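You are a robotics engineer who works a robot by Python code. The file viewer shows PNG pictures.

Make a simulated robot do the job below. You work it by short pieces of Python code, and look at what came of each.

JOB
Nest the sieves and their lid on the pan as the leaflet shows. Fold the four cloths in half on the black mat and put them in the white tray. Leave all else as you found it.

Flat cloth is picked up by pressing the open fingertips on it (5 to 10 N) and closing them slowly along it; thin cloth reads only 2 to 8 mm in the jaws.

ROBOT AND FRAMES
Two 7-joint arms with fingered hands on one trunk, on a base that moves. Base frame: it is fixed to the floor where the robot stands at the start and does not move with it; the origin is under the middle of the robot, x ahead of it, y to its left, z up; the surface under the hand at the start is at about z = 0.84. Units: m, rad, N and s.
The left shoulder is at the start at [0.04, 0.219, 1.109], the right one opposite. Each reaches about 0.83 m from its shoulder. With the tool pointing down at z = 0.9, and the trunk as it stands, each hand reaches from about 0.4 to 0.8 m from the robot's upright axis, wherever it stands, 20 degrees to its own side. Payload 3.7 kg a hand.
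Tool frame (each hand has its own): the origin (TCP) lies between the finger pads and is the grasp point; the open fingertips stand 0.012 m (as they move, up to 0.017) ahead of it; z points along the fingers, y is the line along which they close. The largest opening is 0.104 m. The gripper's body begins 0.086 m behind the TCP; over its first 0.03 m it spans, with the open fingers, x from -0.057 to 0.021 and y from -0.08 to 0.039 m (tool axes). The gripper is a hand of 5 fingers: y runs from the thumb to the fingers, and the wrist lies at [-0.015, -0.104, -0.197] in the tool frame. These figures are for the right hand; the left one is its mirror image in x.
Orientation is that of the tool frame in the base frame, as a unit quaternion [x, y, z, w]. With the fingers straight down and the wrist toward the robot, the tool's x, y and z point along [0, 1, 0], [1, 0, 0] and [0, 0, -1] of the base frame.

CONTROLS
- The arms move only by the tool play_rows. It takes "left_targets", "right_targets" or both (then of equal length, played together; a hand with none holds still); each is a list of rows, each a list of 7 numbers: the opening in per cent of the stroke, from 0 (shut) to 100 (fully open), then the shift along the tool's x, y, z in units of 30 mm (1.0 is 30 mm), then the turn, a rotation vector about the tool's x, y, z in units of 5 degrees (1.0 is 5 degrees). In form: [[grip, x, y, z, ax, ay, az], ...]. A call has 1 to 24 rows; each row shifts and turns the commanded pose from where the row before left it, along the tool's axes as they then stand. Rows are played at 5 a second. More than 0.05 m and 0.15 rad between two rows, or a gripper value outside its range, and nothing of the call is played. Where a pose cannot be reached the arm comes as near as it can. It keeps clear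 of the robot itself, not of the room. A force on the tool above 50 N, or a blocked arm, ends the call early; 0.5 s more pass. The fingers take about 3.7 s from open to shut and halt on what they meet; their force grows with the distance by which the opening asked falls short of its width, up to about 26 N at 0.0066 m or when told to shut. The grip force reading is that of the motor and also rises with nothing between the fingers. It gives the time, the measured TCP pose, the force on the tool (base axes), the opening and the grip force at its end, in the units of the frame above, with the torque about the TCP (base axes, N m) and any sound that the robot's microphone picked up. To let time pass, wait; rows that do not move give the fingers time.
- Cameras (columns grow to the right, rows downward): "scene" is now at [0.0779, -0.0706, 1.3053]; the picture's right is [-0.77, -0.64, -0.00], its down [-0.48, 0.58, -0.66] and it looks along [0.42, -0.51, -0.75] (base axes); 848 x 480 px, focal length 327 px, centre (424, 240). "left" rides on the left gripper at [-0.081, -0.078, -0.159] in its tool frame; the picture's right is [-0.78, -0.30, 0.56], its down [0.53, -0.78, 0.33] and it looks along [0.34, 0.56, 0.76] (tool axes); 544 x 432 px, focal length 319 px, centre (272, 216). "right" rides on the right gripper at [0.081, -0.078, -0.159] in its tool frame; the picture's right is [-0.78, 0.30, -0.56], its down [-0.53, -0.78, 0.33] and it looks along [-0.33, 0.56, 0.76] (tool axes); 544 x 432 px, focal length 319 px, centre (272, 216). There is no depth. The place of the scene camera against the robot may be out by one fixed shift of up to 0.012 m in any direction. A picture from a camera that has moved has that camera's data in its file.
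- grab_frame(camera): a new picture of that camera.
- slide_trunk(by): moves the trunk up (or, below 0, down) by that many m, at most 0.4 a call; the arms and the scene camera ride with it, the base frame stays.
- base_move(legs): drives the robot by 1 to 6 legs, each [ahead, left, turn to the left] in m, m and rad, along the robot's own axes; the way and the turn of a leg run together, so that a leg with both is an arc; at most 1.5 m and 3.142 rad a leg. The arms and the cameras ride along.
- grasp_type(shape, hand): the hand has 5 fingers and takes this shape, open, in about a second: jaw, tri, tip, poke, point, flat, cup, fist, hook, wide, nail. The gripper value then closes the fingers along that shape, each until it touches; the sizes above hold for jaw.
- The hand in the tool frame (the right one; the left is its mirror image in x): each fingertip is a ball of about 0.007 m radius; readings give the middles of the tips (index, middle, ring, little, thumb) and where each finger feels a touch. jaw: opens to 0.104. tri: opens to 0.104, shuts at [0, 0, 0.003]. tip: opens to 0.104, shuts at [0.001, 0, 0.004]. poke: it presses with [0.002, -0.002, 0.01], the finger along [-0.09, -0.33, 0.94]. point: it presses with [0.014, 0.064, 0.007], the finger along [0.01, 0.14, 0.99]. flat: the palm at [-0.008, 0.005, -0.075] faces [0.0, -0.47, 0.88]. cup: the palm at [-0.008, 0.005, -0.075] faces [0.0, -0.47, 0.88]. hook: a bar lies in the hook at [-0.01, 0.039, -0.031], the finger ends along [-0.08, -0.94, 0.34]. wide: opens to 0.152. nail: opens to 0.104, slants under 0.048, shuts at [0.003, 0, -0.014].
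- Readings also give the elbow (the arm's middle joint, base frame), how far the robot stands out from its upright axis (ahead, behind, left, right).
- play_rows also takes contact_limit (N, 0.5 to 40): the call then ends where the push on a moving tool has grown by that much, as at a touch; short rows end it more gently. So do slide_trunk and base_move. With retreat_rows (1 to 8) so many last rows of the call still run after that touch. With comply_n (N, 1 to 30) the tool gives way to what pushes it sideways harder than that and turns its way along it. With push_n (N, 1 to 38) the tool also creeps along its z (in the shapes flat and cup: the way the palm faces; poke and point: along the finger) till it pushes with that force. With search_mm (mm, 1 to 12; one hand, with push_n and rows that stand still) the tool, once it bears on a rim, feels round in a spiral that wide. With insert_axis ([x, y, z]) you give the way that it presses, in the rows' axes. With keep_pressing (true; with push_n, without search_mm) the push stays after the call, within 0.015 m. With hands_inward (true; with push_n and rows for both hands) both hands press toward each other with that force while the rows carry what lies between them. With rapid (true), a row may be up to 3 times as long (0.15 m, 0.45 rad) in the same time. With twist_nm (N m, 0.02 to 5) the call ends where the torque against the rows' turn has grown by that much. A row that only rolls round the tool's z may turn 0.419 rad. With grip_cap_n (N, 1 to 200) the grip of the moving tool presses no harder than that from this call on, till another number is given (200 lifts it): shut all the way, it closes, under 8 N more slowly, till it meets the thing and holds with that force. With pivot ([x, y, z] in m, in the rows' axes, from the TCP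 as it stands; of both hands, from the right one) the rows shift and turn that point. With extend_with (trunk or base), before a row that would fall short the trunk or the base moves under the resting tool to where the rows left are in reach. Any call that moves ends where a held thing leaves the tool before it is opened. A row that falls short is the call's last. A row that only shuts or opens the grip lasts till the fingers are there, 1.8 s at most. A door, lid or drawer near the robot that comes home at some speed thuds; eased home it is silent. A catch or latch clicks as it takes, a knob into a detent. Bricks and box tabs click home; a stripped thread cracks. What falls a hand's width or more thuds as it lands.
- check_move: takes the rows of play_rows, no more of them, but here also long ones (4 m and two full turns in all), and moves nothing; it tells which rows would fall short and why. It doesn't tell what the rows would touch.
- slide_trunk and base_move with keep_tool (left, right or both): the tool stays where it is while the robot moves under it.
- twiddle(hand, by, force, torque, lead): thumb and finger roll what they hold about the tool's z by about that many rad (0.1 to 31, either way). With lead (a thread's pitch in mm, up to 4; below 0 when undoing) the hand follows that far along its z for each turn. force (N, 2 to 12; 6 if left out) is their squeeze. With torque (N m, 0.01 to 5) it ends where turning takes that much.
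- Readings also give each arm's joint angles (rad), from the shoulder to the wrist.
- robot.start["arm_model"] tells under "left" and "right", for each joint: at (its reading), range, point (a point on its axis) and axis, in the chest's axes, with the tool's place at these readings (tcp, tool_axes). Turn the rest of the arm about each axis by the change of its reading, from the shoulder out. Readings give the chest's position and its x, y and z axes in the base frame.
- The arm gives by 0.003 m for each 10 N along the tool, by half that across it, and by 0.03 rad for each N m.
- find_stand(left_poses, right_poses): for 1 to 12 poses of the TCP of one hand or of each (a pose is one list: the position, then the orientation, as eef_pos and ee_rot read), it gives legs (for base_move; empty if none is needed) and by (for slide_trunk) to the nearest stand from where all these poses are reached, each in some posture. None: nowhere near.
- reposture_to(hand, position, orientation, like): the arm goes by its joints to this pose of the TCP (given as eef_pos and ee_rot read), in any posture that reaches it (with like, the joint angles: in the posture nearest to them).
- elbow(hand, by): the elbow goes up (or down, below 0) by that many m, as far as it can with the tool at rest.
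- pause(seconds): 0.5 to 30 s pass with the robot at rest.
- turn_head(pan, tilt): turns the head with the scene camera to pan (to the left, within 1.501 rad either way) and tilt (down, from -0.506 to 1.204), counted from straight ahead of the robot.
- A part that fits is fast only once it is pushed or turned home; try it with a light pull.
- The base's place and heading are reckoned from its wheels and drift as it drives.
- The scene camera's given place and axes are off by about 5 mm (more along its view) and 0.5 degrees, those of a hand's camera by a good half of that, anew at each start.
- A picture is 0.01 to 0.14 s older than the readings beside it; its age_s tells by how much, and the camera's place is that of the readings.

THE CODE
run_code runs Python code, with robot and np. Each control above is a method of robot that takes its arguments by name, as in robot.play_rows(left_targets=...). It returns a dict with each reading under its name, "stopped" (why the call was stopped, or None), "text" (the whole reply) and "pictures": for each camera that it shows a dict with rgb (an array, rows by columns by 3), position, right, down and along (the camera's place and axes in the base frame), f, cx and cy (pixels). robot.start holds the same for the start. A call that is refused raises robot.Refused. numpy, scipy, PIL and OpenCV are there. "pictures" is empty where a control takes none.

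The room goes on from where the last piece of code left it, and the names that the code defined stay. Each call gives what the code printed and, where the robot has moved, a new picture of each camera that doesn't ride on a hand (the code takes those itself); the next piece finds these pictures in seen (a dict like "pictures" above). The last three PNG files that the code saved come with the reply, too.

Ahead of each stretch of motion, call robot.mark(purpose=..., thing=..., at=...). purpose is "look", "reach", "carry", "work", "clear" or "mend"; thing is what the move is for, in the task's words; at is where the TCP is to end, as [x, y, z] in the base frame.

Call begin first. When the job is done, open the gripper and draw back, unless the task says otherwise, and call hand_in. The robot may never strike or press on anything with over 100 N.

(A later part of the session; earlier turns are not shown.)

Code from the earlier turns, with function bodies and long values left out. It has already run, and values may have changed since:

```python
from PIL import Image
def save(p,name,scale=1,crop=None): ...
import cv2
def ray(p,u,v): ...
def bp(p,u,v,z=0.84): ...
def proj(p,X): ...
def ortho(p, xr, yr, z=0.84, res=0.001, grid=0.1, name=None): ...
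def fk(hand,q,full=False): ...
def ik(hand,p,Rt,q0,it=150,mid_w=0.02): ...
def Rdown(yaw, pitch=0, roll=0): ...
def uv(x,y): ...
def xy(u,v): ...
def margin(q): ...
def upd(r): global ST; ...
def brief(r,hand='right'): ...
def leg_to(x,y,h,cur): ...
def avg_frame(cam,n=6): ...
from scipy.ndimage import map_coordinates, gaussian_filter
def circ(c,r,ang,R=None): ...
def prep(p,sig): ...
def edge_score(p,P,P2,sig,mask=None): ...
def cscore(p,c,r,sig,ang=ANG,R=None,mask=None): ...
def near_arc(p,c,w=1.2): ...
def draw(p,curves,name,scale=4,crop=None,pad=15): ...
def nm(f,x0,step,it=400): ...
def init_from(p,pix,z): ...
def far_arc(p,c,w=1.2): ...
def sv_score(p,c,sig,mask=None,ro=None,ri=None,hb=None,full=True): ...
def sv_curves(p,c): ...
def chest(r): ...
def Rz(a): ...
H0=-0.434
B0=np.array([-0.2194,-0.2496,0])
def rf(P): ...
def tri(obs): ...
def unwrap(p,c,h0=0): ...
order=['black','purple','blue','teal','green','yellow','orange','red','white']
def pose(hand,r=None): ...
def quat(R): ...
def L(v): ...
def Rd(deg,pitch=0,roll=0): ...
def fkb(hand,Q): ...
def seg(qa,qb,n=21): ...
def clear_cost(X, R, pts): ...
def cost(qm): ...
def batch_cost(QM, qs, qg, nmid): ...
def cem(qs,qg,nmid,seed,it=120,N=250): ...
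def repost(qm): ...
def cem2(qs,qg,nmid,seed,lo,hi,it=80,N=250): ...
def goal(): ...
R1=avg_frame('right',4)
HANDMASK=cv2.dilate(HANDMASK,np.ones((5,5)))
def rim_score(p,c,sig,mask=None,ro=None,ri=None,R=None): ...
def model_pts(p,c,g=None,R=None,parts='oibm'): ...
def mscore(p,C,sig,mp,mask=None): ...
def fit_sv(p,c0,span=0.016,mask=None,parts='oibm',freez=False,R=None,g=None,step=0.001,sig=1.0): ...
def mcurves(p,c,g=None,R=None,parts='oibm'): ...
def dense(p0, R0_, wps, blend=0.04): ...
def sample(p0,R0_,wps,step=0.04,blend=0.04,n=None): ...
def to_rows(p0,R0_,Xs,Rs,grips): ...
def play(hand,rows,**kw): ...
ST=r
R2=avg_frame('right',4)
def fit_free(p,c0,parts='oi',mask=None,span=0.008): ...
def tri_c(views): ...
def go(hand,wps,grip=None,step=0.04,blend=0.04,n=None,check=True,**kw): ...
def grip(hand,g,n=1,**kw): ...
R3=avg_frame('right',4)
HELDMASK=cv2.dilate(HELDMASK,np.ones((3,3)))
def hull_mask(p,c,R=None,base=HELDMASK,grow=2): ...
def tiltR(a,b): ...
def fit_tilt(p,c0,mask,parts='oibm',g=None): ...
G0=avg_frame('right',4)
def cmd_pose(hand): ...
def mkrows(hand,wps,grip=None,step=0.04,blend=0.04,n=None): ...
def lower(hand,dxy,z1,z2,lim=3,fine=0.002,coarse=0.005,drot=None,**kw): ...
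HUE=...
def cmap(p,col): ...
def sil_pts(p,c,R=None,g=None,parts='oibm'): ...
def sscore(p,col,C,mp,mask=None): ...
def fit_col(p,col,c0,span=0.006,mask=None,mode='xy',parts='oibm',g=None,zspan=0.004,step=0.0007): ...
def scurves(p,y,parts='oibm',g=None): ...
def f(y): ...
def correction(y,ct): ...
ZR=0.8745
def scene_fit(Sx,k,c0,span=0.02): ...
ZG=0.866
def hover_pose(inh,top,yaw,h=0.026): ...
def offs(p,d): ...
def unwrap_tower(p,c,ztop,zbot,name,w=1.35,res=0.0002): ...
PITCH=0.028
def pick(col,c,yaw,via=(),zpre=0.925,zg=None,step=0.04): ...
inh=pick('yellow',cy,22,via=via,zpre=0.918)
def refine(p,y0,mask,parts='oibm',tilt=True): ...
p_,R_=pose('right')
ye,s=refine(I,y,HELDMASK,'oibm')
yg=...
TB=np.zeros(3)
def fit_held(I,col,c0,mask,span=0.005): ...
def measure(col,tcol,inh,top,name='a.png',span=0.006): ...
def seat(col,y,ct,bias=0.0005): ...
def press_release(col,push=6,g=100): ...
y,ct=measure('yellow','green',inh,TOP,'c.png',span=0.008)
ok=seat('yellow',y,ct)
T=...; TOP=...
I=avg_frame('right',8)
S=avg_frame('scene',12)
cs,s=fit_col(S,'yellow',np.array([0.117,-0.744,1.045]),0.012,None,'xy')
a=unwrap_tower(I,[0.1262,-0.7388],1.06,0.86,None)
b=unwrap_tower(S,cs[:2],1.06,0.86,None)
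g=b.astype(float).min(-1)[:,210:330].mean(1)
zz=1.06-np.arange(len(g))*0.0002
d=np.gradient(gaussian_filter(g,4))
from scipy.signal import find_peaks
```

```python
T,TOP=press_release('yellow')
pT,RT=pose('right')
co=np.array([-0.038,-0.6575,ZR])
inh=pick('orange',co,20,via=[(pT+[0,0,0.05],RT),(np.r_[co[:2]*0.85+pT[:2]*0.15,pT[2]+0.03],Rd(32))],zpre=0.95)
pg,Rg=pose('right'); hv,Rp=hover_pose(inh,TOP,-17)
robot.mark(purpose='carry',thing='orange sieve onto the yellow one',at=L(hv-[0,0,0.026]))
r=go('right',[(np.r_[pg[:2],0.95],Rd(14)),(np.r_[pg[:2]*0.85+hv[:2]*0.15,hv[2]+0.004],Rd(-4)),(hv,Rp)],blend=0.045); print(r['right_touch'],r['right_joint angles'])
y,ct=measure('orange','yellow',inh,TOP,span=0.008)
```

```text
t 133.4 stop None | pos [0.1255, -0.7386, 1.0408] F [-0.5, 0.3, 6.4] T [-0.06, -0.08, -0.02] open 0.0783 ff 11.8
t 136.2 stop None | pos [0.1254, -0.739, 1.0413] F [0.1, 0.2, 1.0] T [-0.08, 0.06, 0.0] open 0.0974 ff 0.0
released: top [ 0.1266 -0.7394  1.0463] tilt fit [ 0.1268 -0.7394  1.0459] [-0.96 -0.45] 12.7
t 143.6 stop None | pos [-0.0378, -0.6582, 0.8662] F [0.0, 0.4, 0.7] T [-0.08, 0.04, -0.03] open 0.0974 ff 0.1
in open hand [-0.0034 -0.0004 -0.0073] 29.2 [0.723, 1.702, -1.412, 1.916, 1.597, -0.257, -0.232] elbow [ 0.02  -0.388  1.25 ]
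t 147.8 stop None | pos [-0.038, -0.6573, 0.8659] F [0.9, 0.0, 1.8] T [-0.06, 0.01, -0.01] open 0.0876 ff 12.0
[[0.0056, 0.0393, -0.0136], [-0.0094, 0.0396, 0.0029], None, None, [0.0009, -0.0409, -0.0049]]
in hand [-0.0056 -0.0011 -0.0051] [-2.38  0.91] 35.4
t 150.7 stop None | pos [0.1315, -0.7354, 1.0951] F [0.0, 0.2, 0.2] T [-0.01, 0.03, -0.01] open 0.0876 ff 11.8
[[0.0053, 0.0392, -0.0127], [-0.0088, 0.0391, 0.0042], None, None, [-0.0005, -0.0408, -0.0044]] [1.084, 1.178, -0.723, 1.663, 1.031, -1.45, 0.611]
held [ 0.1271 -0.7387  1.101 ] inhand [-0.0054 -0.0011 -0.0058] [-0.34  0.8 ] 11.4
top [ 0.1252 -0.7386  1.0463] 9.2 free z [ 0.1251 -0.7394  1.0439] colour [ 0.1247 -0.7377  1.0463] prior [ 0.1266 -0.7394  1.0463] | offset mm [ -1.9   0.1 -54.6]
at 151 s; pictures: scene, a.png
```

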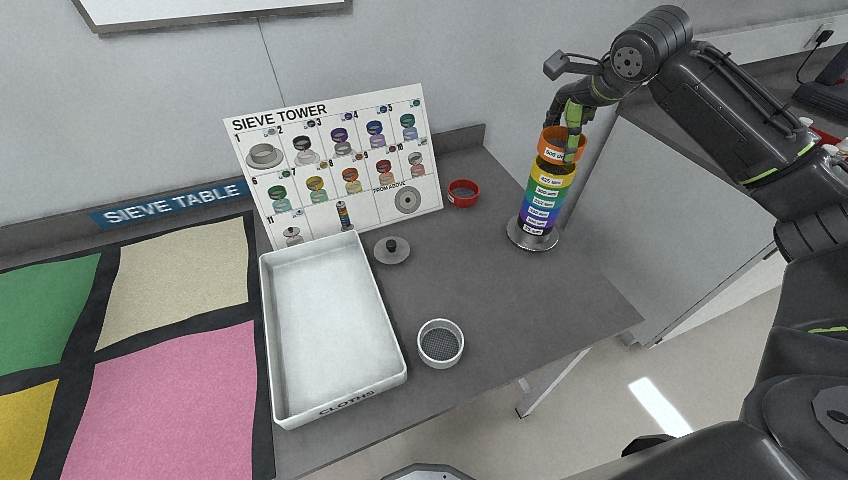

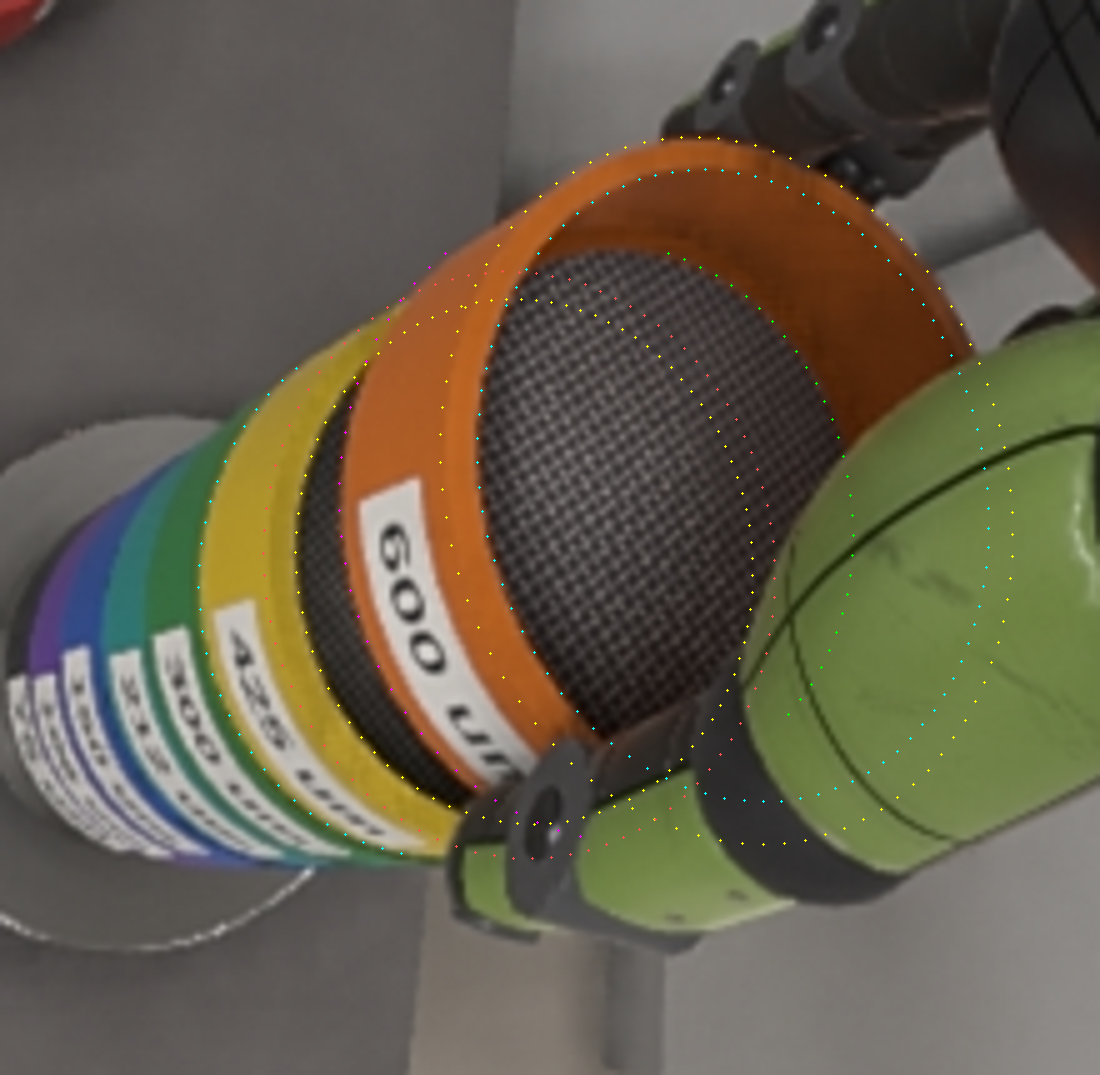

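```python
ct=np.array([0.1252,-0.7388,1.0455])
ok=seat('orange',y,ct,bias=0.0003); print(ok)
if ok: T,TOP=press_release('orange')
```

```text
dxy mm [-1.9 -0.4] rot [-0.4  0.8 -0. ] seated z 1.0676
t 153.9 stop stopped in row 14 (right hand): the force on the tool changed by as much as was asked; the commanded pose now lies on the row's line, as far along as the tool got | pos [0.1299, -0.7362, 1.0654] F [0.0, 0.1, 1.3] T [-0.01, 0.03, -0.01] open 0.0864 ff 11.9
now [ 0.1251 -0.7394  1.0717] rise mm 26.2 tcp-zs mm -2.2 excess by kinematics mm -0.1 tilt [-0.34  0.52] 10.6
True
t 154.8 stop None | pos [0.1294, -0.7363, 1.065] F [-0.1, 0.3, 5.3] T [0.01, 0.04, 0.0] open 0.0864 ff 12.0
t 157.4 stop None | pos [0.129, -0.7369, 1.0649] F [0.0, 0.0, 0.6] T [0.01, 0.03, 0.0] open 0.096 ff 0.0
released: top [ 0.1244 -0.7401  1.0723] tilt fit [ 0.1244 -0.74    1.0724] [0.06 0.55] 8.5
at 160 s; pictures: scene, a.png, b.png
```

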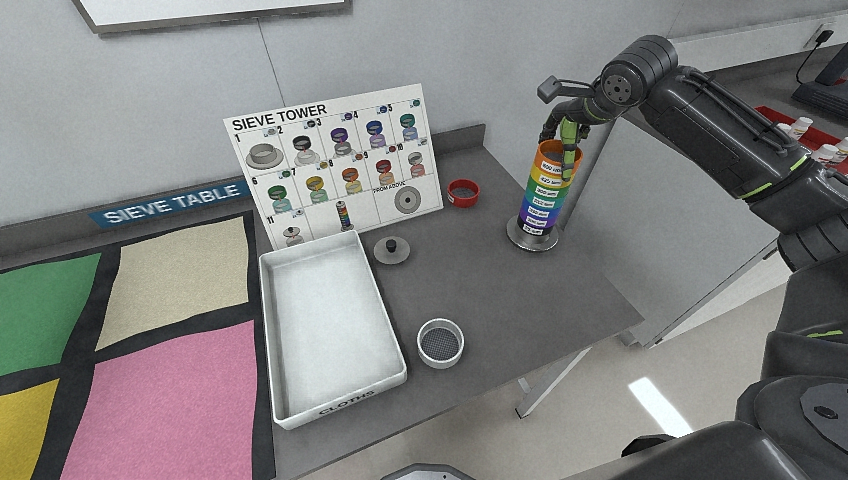

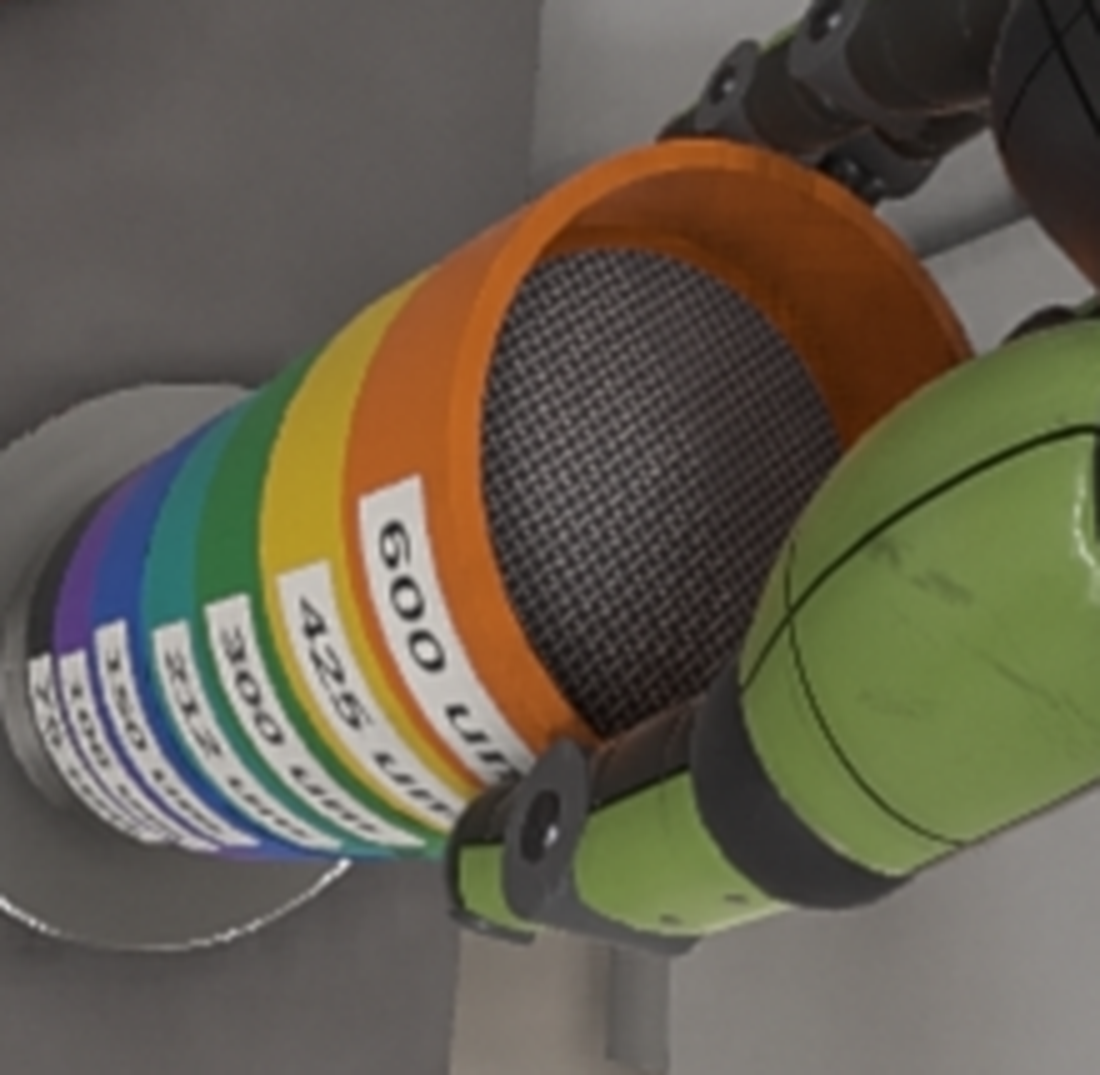

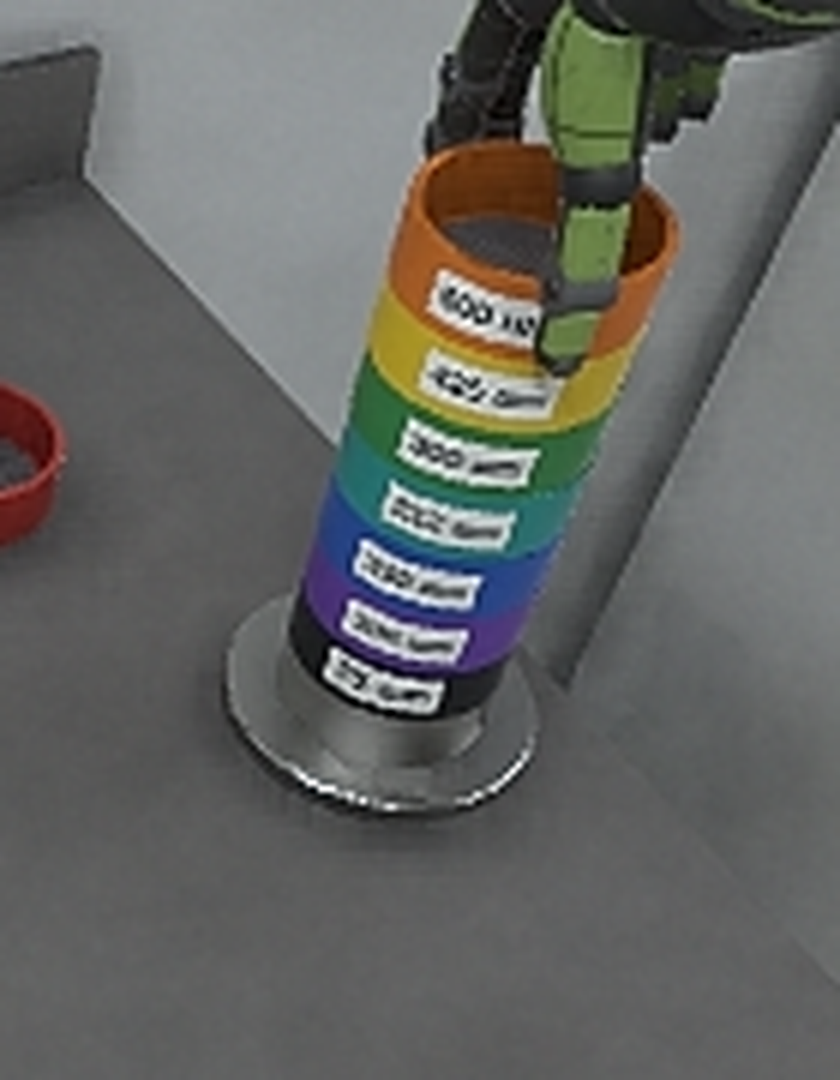

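```python
pT,RT=pose('right')
cr=np.array([0.326,-0.720,ZR])
inh=pick('red',cr,-25,via=[(pT+[0,0,0.052],RT),(np.r_[cr[:2]*0.85+pT[:2]*0.15,pT[2]+0.03],Rd(-25))],zpre=0.96)
pg,Rg=pose('right'); hv,Rp=hover_pose(inh,TOP,26)
robot.mark(purpose='carry',thing='red sieve onto the orange one',at=L(hv-[0,0,0.026]))
r=go('right',[(np.r_[pg[:2],0.98],Rd(-25)),(np.r_[pg[:2]*0.8+hv[:2]*0.2,hv[2]+0.006],Rd(-10)),(hv,Rp)],blend=0.045); print(r['right_touch'],r['right_joint angles'])
y,ct=measure('red','orange',inh,TOP,span=0.008)
```

```text
t 165.1 stop None | pos [0.3263, -0.7195, 0.8658] F [0.0, 0.2, 0.5] T [-0.01, 0.03, 0.0] open 0.096 ff 0.1
in open hand [-0.0022 -0.0015 -0.0077] 31.2 [1.084, 0.426, -0.916, 0.674, 0.553, -0.953, 0.717] elbow [ 0.299 -0.187  1.104]
t 168.0 stop None | pos [0.3264, -0.7196, 0.8662] F [0.0, 0.1, 1.2] T [-0.03, 0.0, 0.0] open 0.0763 ff 12.6
[[0.0076, 0.0416, 0.0043], [-0.0082, 0.0425, 0.0036], None, None, [-0.0014, -0.0406, 0.003]]
in hand [-0.0029  0.0012 -0.0039] [0.59 0.08] 40.1
t 171.9 stop None | pos [0.1234, -0.7379, 1.1226] F [-0.1, 0.4, 0.1] T [-0.07, 0.03, -0.02] open 0.0754 ff 11.5
[[0.0083, 0.0405, 0.0039], [-0.0076, 0.0417, 0.0038], None, None, [-0.002, -0.04, 0.0036]] [1.114, 1.143, -0.581, 1.386, 1.475, -1.471, -0.337]
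held [ 0.1247 -0.7404  1.1271] inhand [-0.0026  0.0013 -0.0045] [-0.13  2.9 ] 11.6
top [ 0.1254 -0.7399  1.0723] 7.7 free z [ 0.1263 -0.7405  1.0692] colour [ 0.1255 -0.7384  1.0723] prior [ 0.1244 -0.7401  1.0723] | offset mm [  0.7   0.5 -54.8]
at 172 s; pictures: scene, a.png
```

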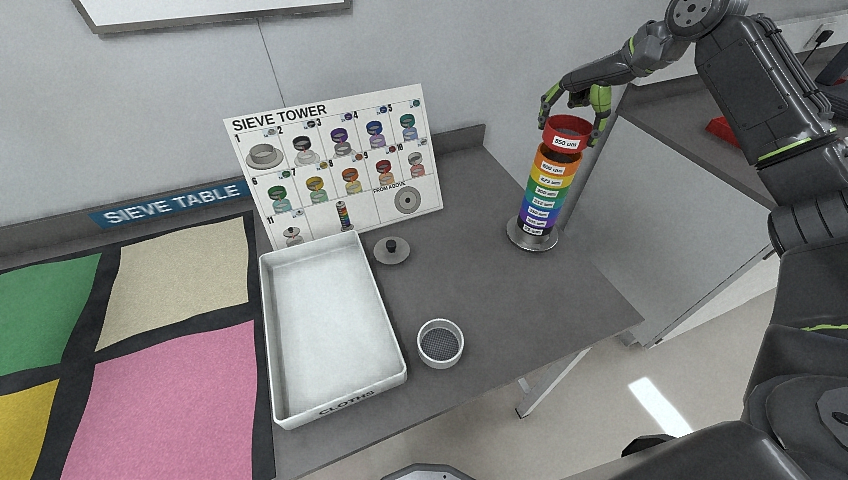

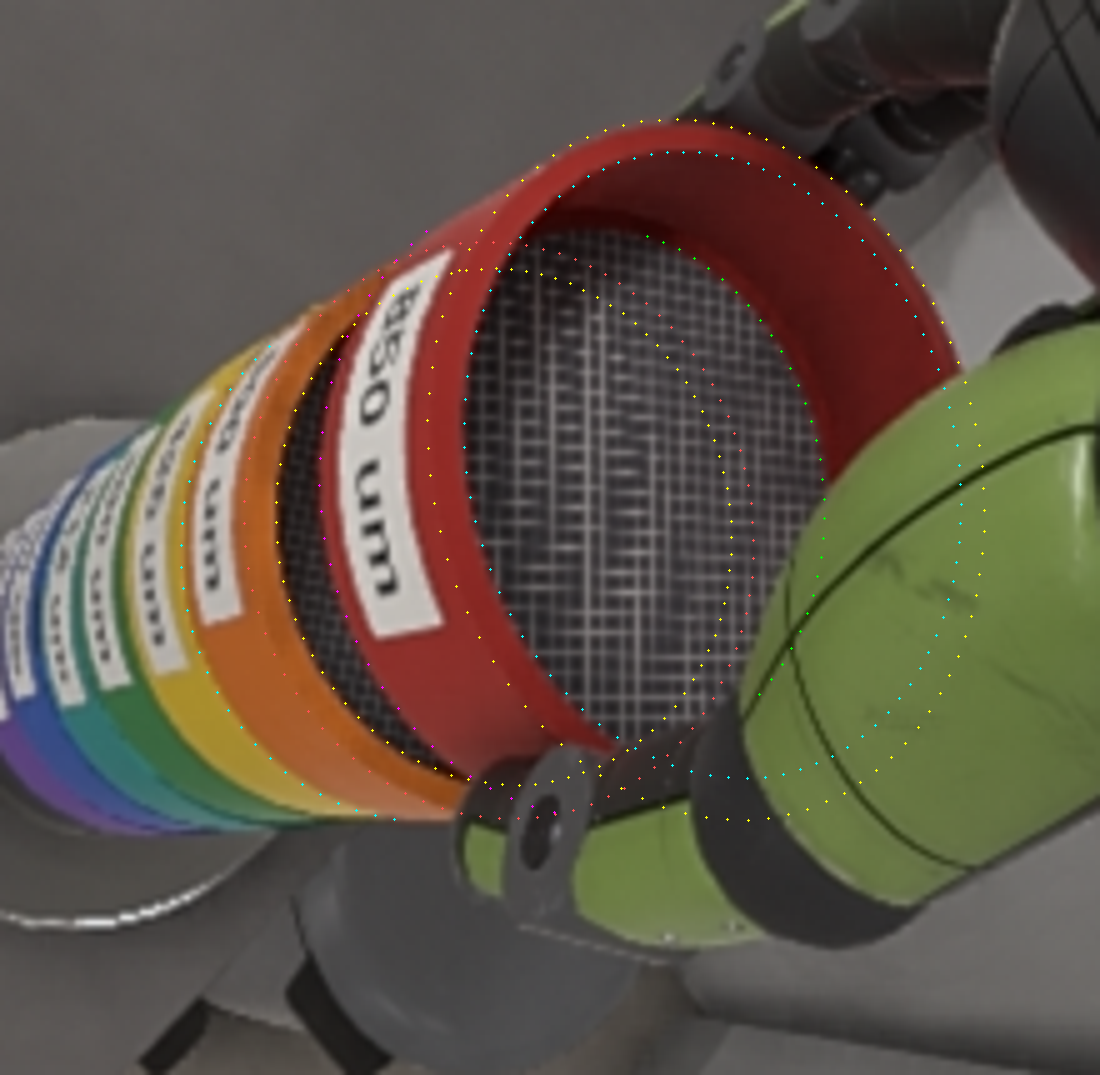

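```python
I=avg_frame('right',6); p_,R_=pose('right')
yc,s=fit_col(I,'red',y[:3],0.003,HELDMASK,'tilt'); tc=np.degrees(R_.T@np.r_[yc[3:],0])[:2]; print(yc[:3].round(4),tc.round(2))
assert abs(tc[1]-2.9)<1.5
ok=seat('red',y,ct,bias=0.0004); print(ok)
if ok: T,TOP=press_release('red')
```

```text
[ 0.1231 -0.7403  1.1291] [-0.31  4.21]
dxy mm [1. 0.] rot [-2.9  0.1 -0. ] seated z 1.0957
t 174.9 stop stopped in row 12 (right hand): the force on the tool changed by as much as was asked; the commanded pose now lies on the row's line, as far along as the tool got | pos [0.1249, -0.7373, 1.0966] F [0.0, 0.3, 1.9] T [-0.07, -0.02, -0.03] open 0.0751 ff 12.0
now [ 0.126  -0.7396  1.1011] rise mm 28.8 tcp-zs mm 0.9 excess by kinematics mm 2.8 tilt [ 0.02 -0.26] 10.9
True
t 175.8 stop None | pos [0.1244, -0.7375, 1.0959] F [-0.1, 0.7, 4.9] T [-0.07, -0.13, -0.03] open 0.0763 ff 12.4
t 178.6 stop None | pos [0.1249, -0.7379, 1.0962] F [0.0, 0.5, 0.8] T [-0.09, 0.06, -0.03] open 0.0974 ff 0.0
released: top [ 0.1262 -0.7403  1.1014] tilt fit [ 0.1265 -0.7406  1.1006] [-0.68 -0.07] 9.1
at 181 s; pictures: scene, a.png, b.png
```

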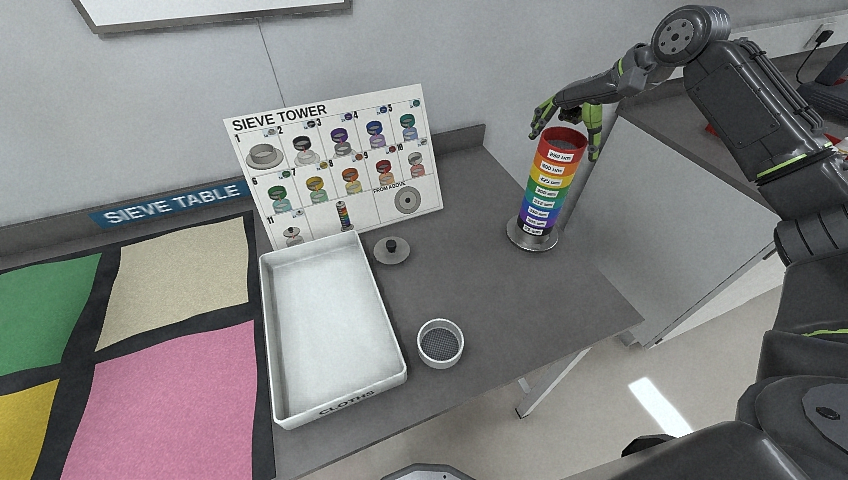

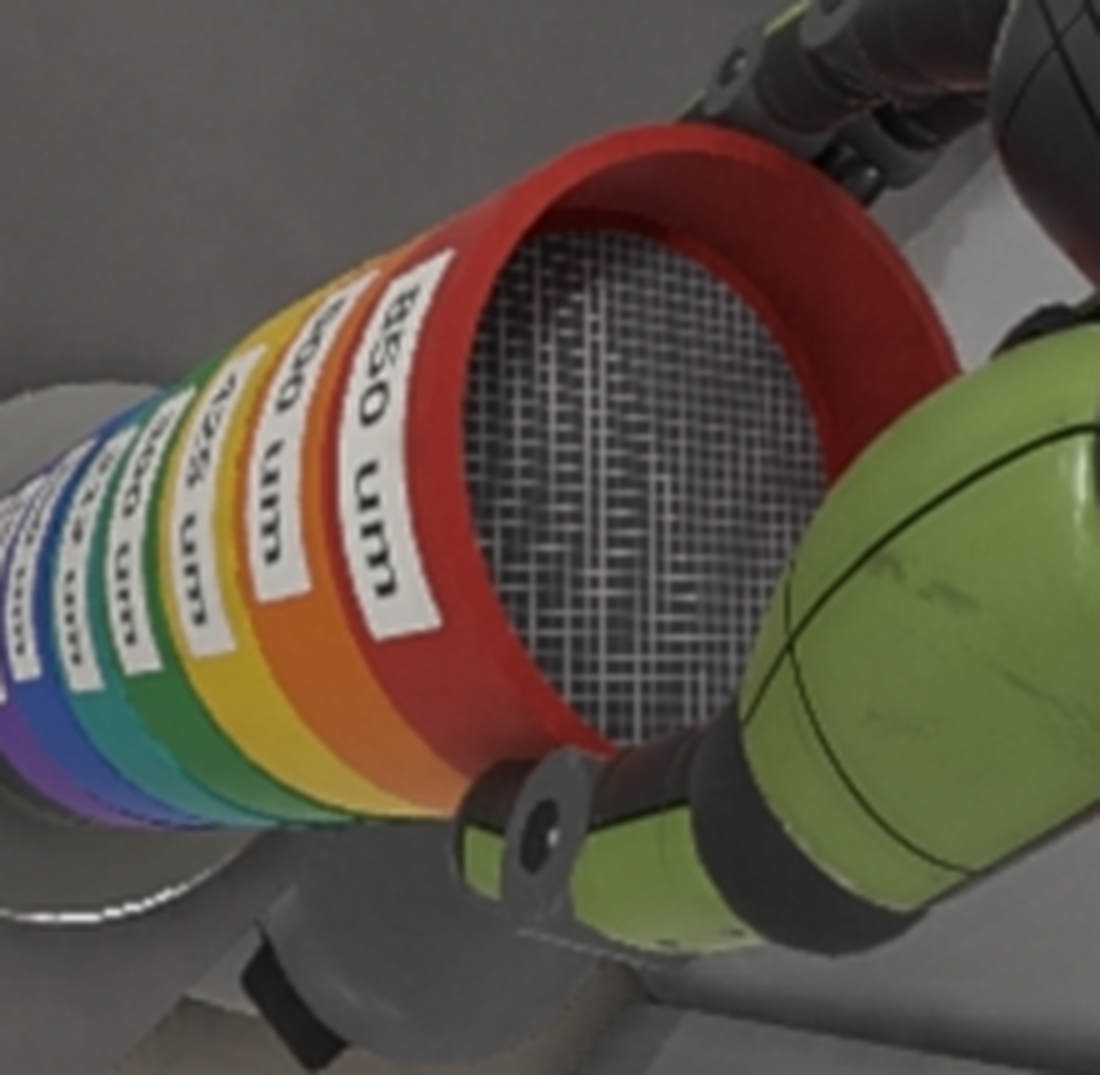

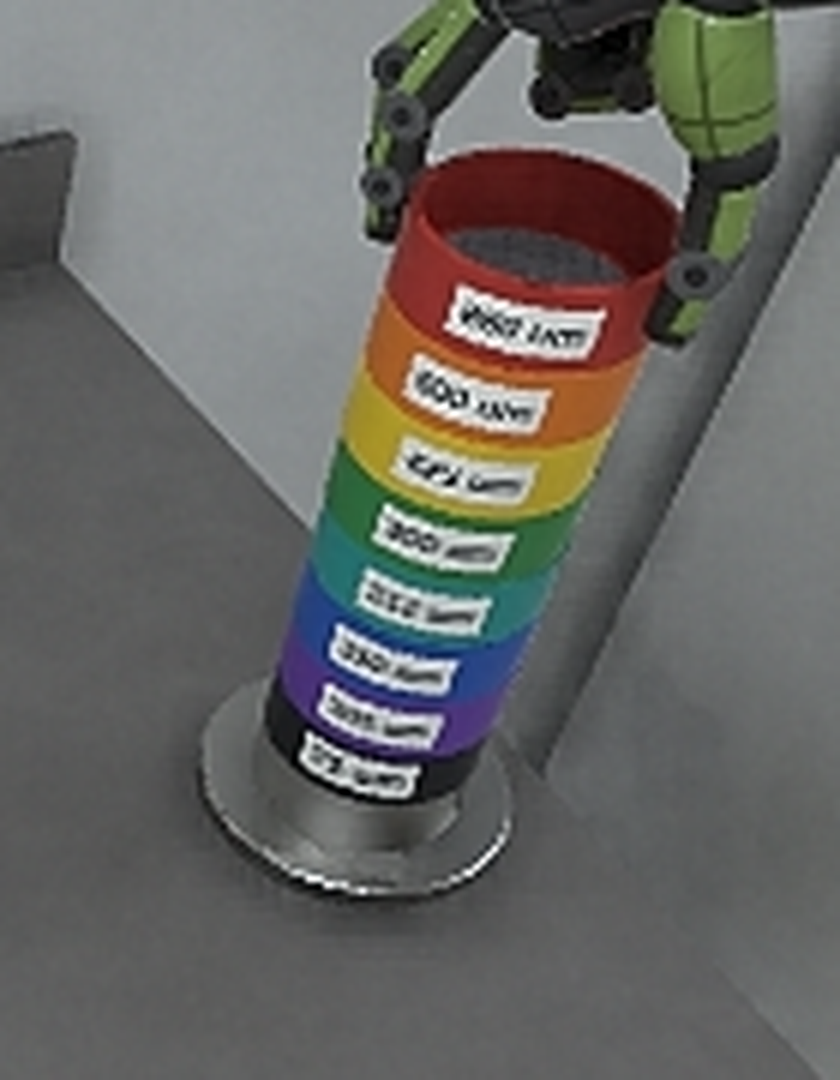

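```python
for p in (R1,R2,R3,G0):
    c,s=fit_sv(p,np.array([0.085,-0.373,0.873]),0.01,HANDMASK,'oi'); print(c.round(4),round(s,1))
S=avg_frame('scene',8); cw,s=fit_sv(S,np.array([0.075,-0.380,ZR]),0.008,None,'oim',step=0.0007); print('scene',cw, cw+[0.009,0.006,0])
cw0,_=fit_sv(R3,np.array([0.085,-0.373,0.873]),0.01,HANDMASK,'oi')
rows=[]
for p,c in ((R3,cw0),(R2,cw0),(S,cw)):
    im=np.ascontiguousarray(cv2.resize(unwrap(p,c,H0),None,fx=1.6,fy=3))
    for a in range(0,360,30): cv2.putText(im,'|%d'%a,(int(a*3.2)-2,115),0,0.4,(255,255,0),1)
    rows.append(im)
Image.fromarray(np.vstack(rows)).save('a.png')
# lid: disc and knob
LV=[]
for p,px in ((R1,[(350/2,205/2),(400/2,167/2),(481/2,250/2),(440/2,292/2)]),(R2,[(402/2,125/2),(440/2,94/2),(548/2,195/2),(505/2,238/2)]),(R3,[(436/2,65/2),(470/2,31/2),(592/2,150/2),(555/2,191/2)])):
    c,r0=init_from(p,px,0.85); y_=nm(lambda y:-cscore(p,[y[0],y[1],0.85],y[2],0.8,far_arc(p,np.r_[c,0.85],2.2)),np.r_[c,r0],0.0005); print('lid',y_.round(4),r0); LV.append((p,np.r_[y_[:2],0.85]))
print('disc',tri_c(LV),'knob top',tri([(R1,433/2,206/2),(R2,497/2,133/2),(R3,544/2,72/2)]))
save(R3,'b.png',10,(210,8,305,105))
```

```text
[ 0.0859 -0.3741  0.873 ] 13.8
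[ 0.0867 -0.3748  0.873 ] 12.0
[ 0.087  -0.3749  0.873 ] 9.5
[ 0.0873 -0.3732  0.873 ] 8.4
scene [ 0.07541934 -0.38182943  0.8745    ] [ 0.08441934 -0.37582943  0.8745    ]
lid [ 0.3159 -0.4609  0.0412] 0.04141230667029444
lid [ 0.3152 -0.4619  0.0408] 0.04088405765812603
lid [ 0.3144 -0.4621  0.0406] 0.04092355722134538
disc [ 0.31767488 -0.46195955  0.84801134] knob top [ 0.3169546  -0.46064284  0.86943767]
at 186 s; pictures: a.png, b.png
```

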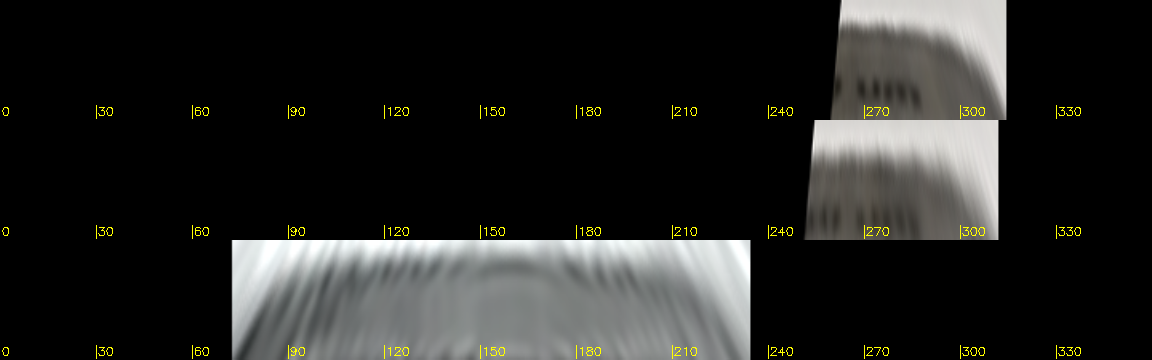

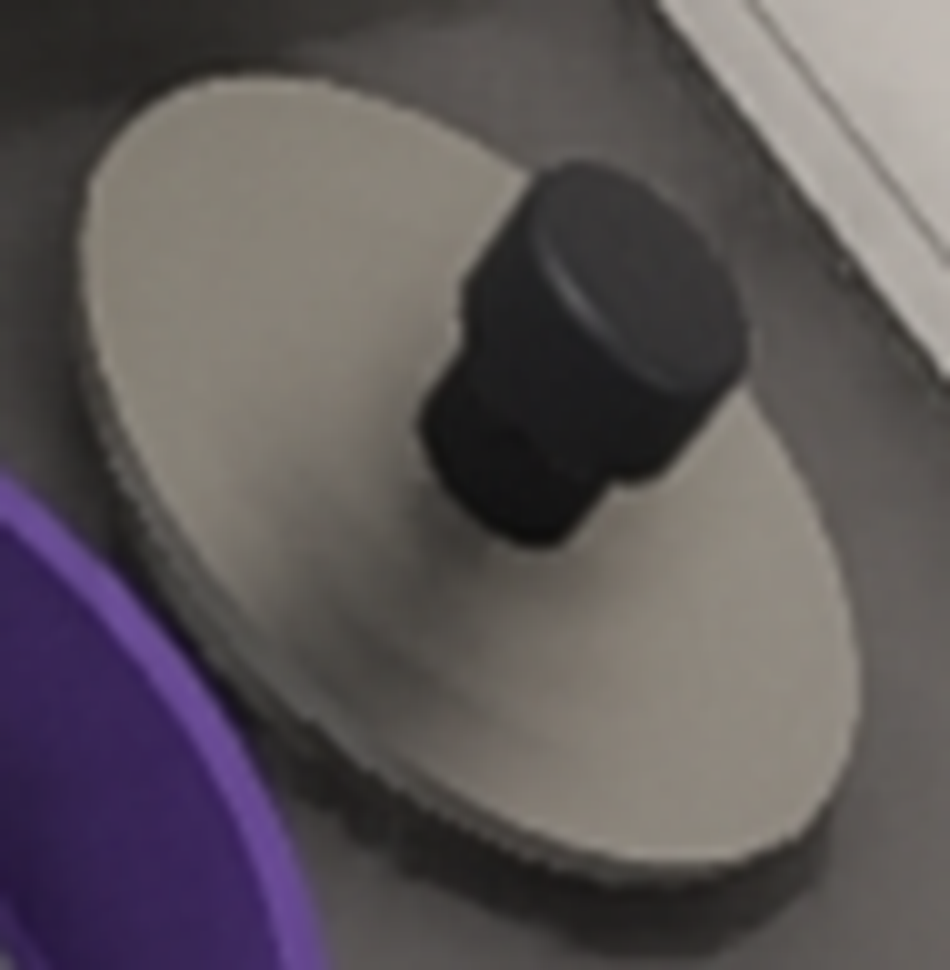

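```python
def W0(x,y,z): return B0+Rz(H0)@np.array([x,y,0])+[0,0,z]
def pick(col,c,yaw,via=(),zpre=0.925,zg=None,step=0.04):
    Rp=Rd(yaw); t=np.r_[c[:2],zg or ZG]+Rp@[0.0005,0,0]
    robot.mark(purpose='reach',thing='%s sieve'%col,at=L(t))
    r=go('right',list(via)+([(np.r_[t[:2],zpre],Rp)] if zpre else [])+[(t,Rp)],blend=0.03,step=step)
    G0=avg_frame('right',3); pg,Rg=pose('right')
    cc,s=fit_sv(G0,np.r_[c[:2],0.873],0.008,HANDMASK,'oibm',step=0.0007); d=Rg.T@(cc-pg); print('in open hand',d.round(4),round(s,1),r['right_joint angles'],'elbow',rf(r['right_elbow']).round(3))
    draw(G0,mcurves(G0,cc),'c.png',3,(130,150,380,420))
    if np.abs(d[:2]).max()>0.006 or r['stopped'] or abs(r['right_contact_force'][2])>2: raise RuntimeError('look first')
    r=grip('right',0,grip_cap_n=12); print(r['right_touch'])
    G1=avg_frame('right',3); pg,Rg=pose('right'); globals()['PG']=pg
    y,s=fit_held(G1,col,cc,HELDMASK); inh=Rg.T@(y[:3]-pg); print('in hand',inh.round(4),np.degrees(Rg.T@np.r_[y[3:],0])[:2].round(2),round(s,1))
    return inh
pT,RT=pose('right')
cw=np.array([0.0855,-0.376,ZR]); print(rf(cw))
inh=pick('white',cw,-5,via=[(pT+[0,0,0.05],RT),(W0(0.46,-0.12,pT[2]+0.035),Rd(10)),(W0(0.385,0.005,0.975),Rd(-3))],zpre=0.925)
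pg,Rg=pose('right'); hv,Rp=hover_pose(inh,TOP,52)
robot.mark(purpose='carry',thing='white sieve onto the red one',at=L(hv-[0,0,0.026]))
r=go('right',[(np.r_[pg[:2],0.915],Rd(-5)),(W0(0.40,-0.03,1.01),Rd(8)),(W0(0.465,-0.16,hv[2]+0.006),Rd(32)),(hv,Rp)],blend=0.04); print(r['right_touch'],r['right_joint angles'])
y,ct=measure('white','red',inh,TOP,span=0.008)
```

```text
[0.32978465 0.01352988 0.8745    ]
t 191.5 stop None | pos [0.0859, -0.3754, 0.8668] F [0.0, 0.4, 0.8] T [-0.03, 0.06, -0.03] open 0.0974 ff 0.0
in open hand [-0.002  -0.0026 -0.0062] 15.4 [0.574, 0.775, -1.274, 2.374, 0.131, -1.656, 1.435] elbow [ 0.168 -0.28   1.035]
t 194.9 stop None | pos [0.086, -0.3755, 0.8669] F [-0.1, 0.4, 0.9] T [-0.04, 0.03, -0.03] open 0.0867 ff 12.0
[[0.0078, 0.0372, -0.0101], [-0.0068, 0.039, 0.0042], None, None, [-0.0012, -0.0445, -0.0029]]
in hand [-0.003  -0.0028 -0.0039] [ 0.25 -0.17] 17.3
t 196.8 stop stopped in row 7 (right hand): the held thing left the tool; the commanded pose is now the measured one | pos [0.1317, -0.476, 1.0425] F [-0.3, 0.7, 0.7] T [-0.1, 0.02, -0.05] open 0.0635 ff 0.2
Traceback (most recent call last):
  File "code62", line 20, in <module>
    r=go('right',[(np.r_[pg[:2],0.915],Rd(-5)),(W0(0.40,-0.03,1.01),Rd(8)),(W0(0.465,-0.16,hv[2]+0.006),Rd(32)),(hv,Rp)],blend=0.04); print(r['right_touch'],r['right_joint angles'])
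                                                                                                                                            ~^^^^^^^^^^^^^^^
KeyError: 'right_touch'
at 197 s; pictures: scene, c.png
```

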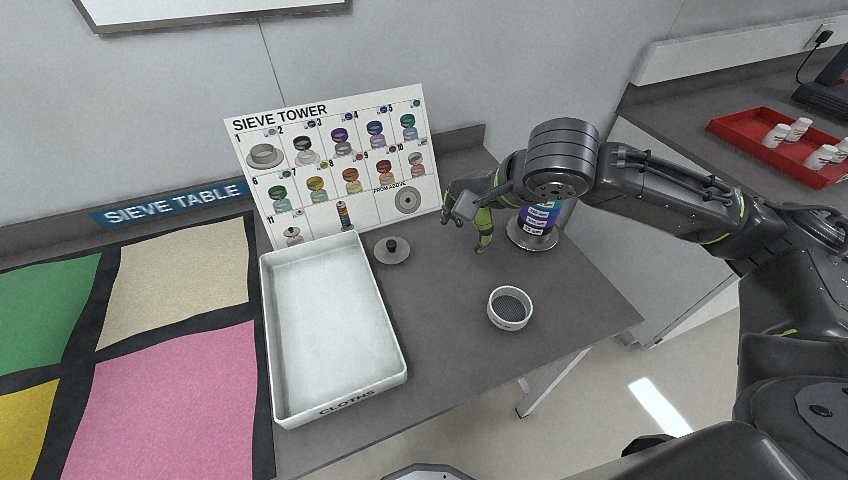

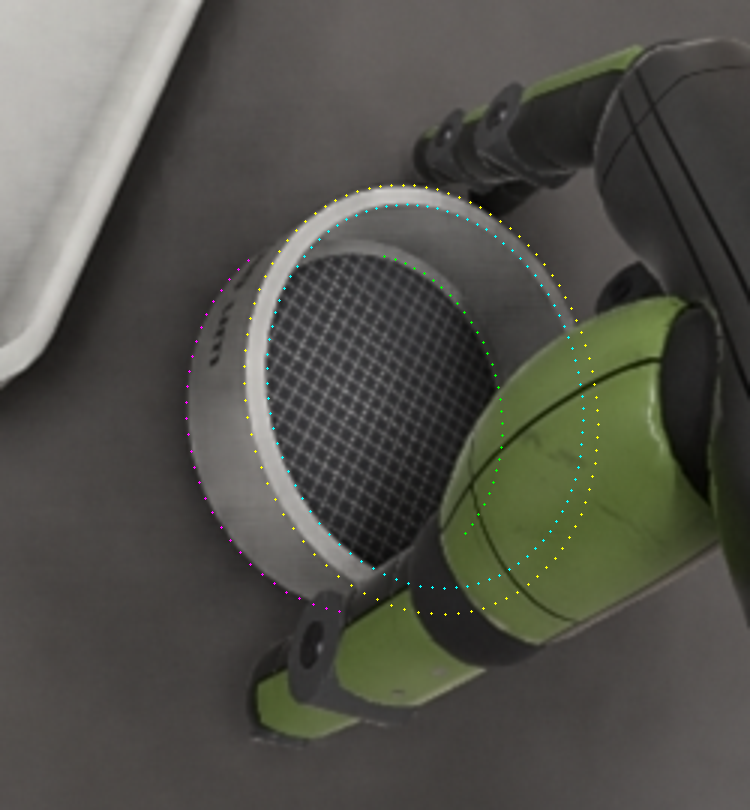

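```python
print(ST['text'].split('right_eef_pos')[1])
I=avg_frame('right',6); save(I,'a.png',2)
S=avg_frame('scene',8); save(S,'b.png',7,(440,180,590,345))
```

```text
: [0.1317, -0.476, 1.0425]
right_ee_rot: [0.777, 0.629, -0.002, -0.002]
right_contact_force: [-0.3, 0.7, 0.7]
right_wrist_torque: [-0.1, 0.02, -0.05]
right_opening: 0.0635
right_finger_force: 0.2
right_shape: tri
right_fingertips: [[0.0078, 0.0481, 0.0058], [-0.0094, 0.0285, 0.004], [-0.0256, -0.0067, -0.0564], [-0.0374, -0.0078, -0.0615], [-0.0005, -0.0344, 0.0031]]
right_joint angles: [0.976, 1.054, -0.843, 2.313, 0.991, -1.485, 0.852]
right_elbow: [-0.1989, -0.6327, 1.1479]
right joints allow a turn about the tool's z of: [1.92, -3.84]
trunk travel left (down, up): [-0.469, 0.002]
robot x, y, heading: [-0.1638, -0.1099, -0.431]
stands out: [0.57, 0.29, 0.58, 0.56]
chest position: [-0.1625, -0.1125, 1.2314]
chest axes: [[0.9076, -0.4198, -0.0018], [0.4198, 0.9076, -0.0002], [0.0017, -0.0006, 1.0]]
head pan, tilt: [-0.349, 0.848]
stopped in row 7 (right hand): the held thing left the tool; the commanded pose is now the measured one
at 204 s; pictures: a.png, b.png
```

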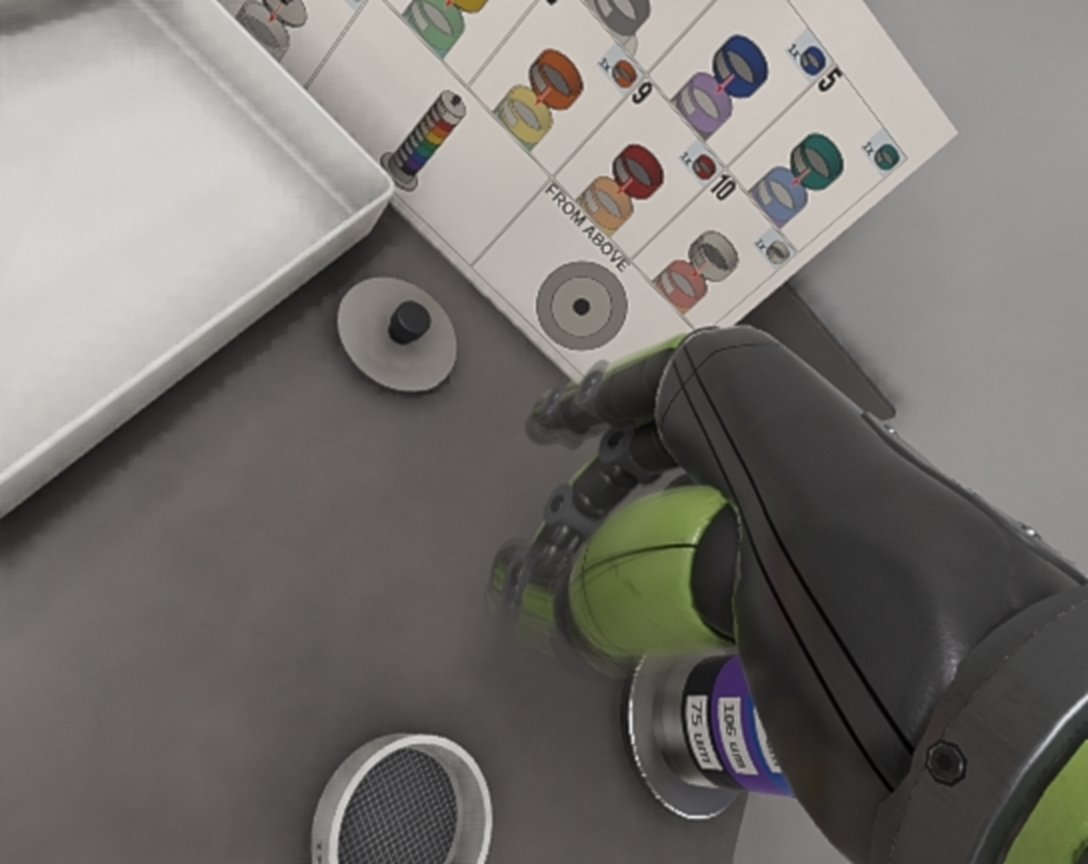

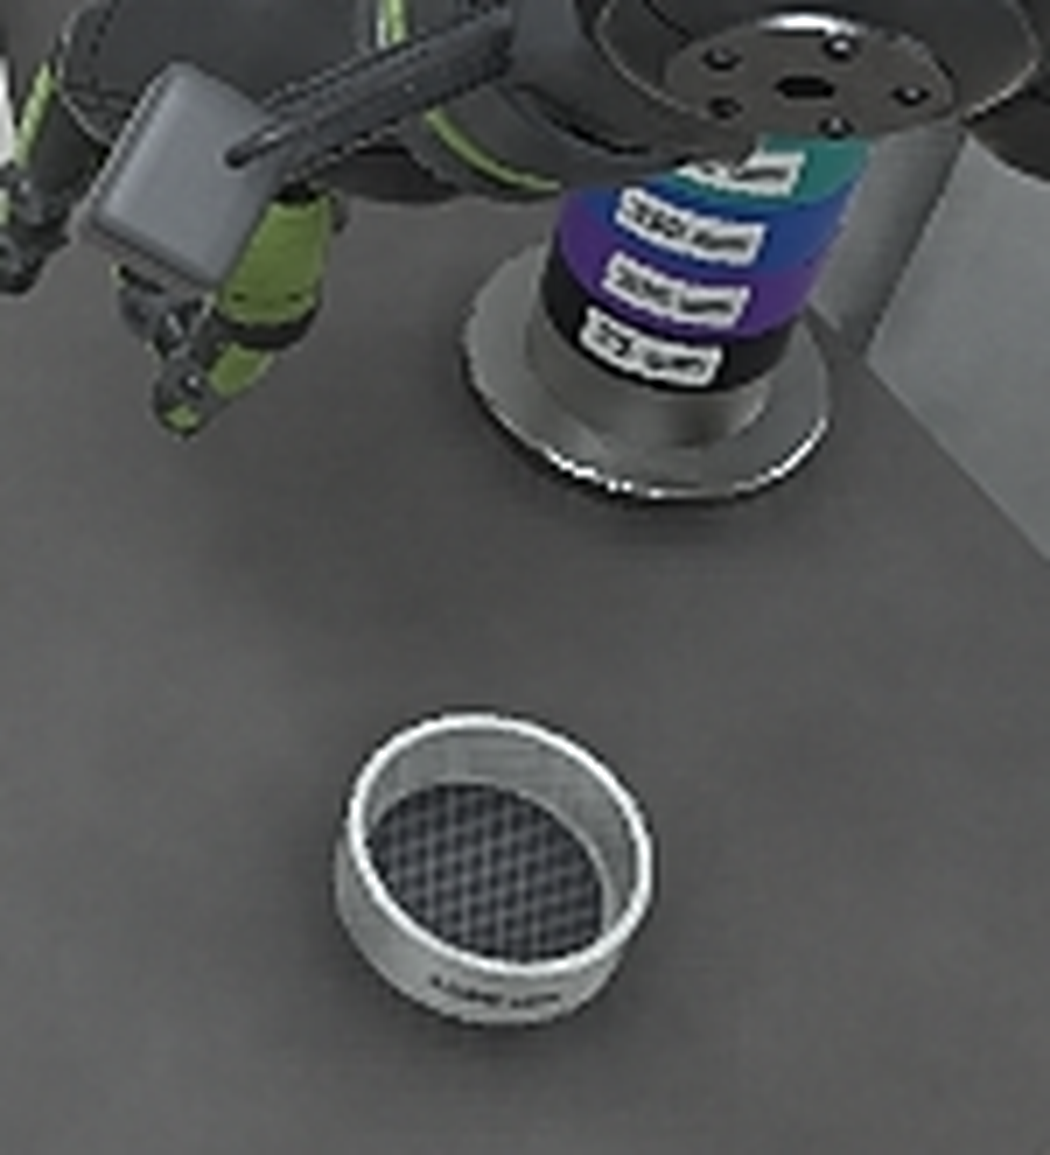

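```python
c0=bp(S,440+500/7,180+842/7,ZR); cs,s=fit_sv(S,c0,0.006,None,'oim',step=0.0007); print('scene',cs+[0.009,0.006,0])
cw,s=fit_sv(I,np.r_[cs[:2]+[0.009,0.006],0.873],0.008,HANDMASK,'oim',step=0.0007); print('hand',cw,s,rf(cw))
draw(I,mcurves(I,cw),'b.png',6,(140,350,270,432))
im=np.ascontiguousarray(cv2.resize(unwrap(S,cs,H0),None,fx=1.6,fy=3))
for a in range(0,360,30): cv2.putText(im,'|%d'%a,(int(a*3.2)-2,115),0,0.4,(255,255,0),1)
Image.fromarray(im).save('a.png')
```

```text
scene [ 0.0430083  -0.53177723  0.8745    ]
hand [ 0.04218855 -0.53162583  0.873     ] 13.36840685414783 [ 0.35592974 -0.14588064  0.873     ]
at 204 s; pictures: b.png, a.png
```

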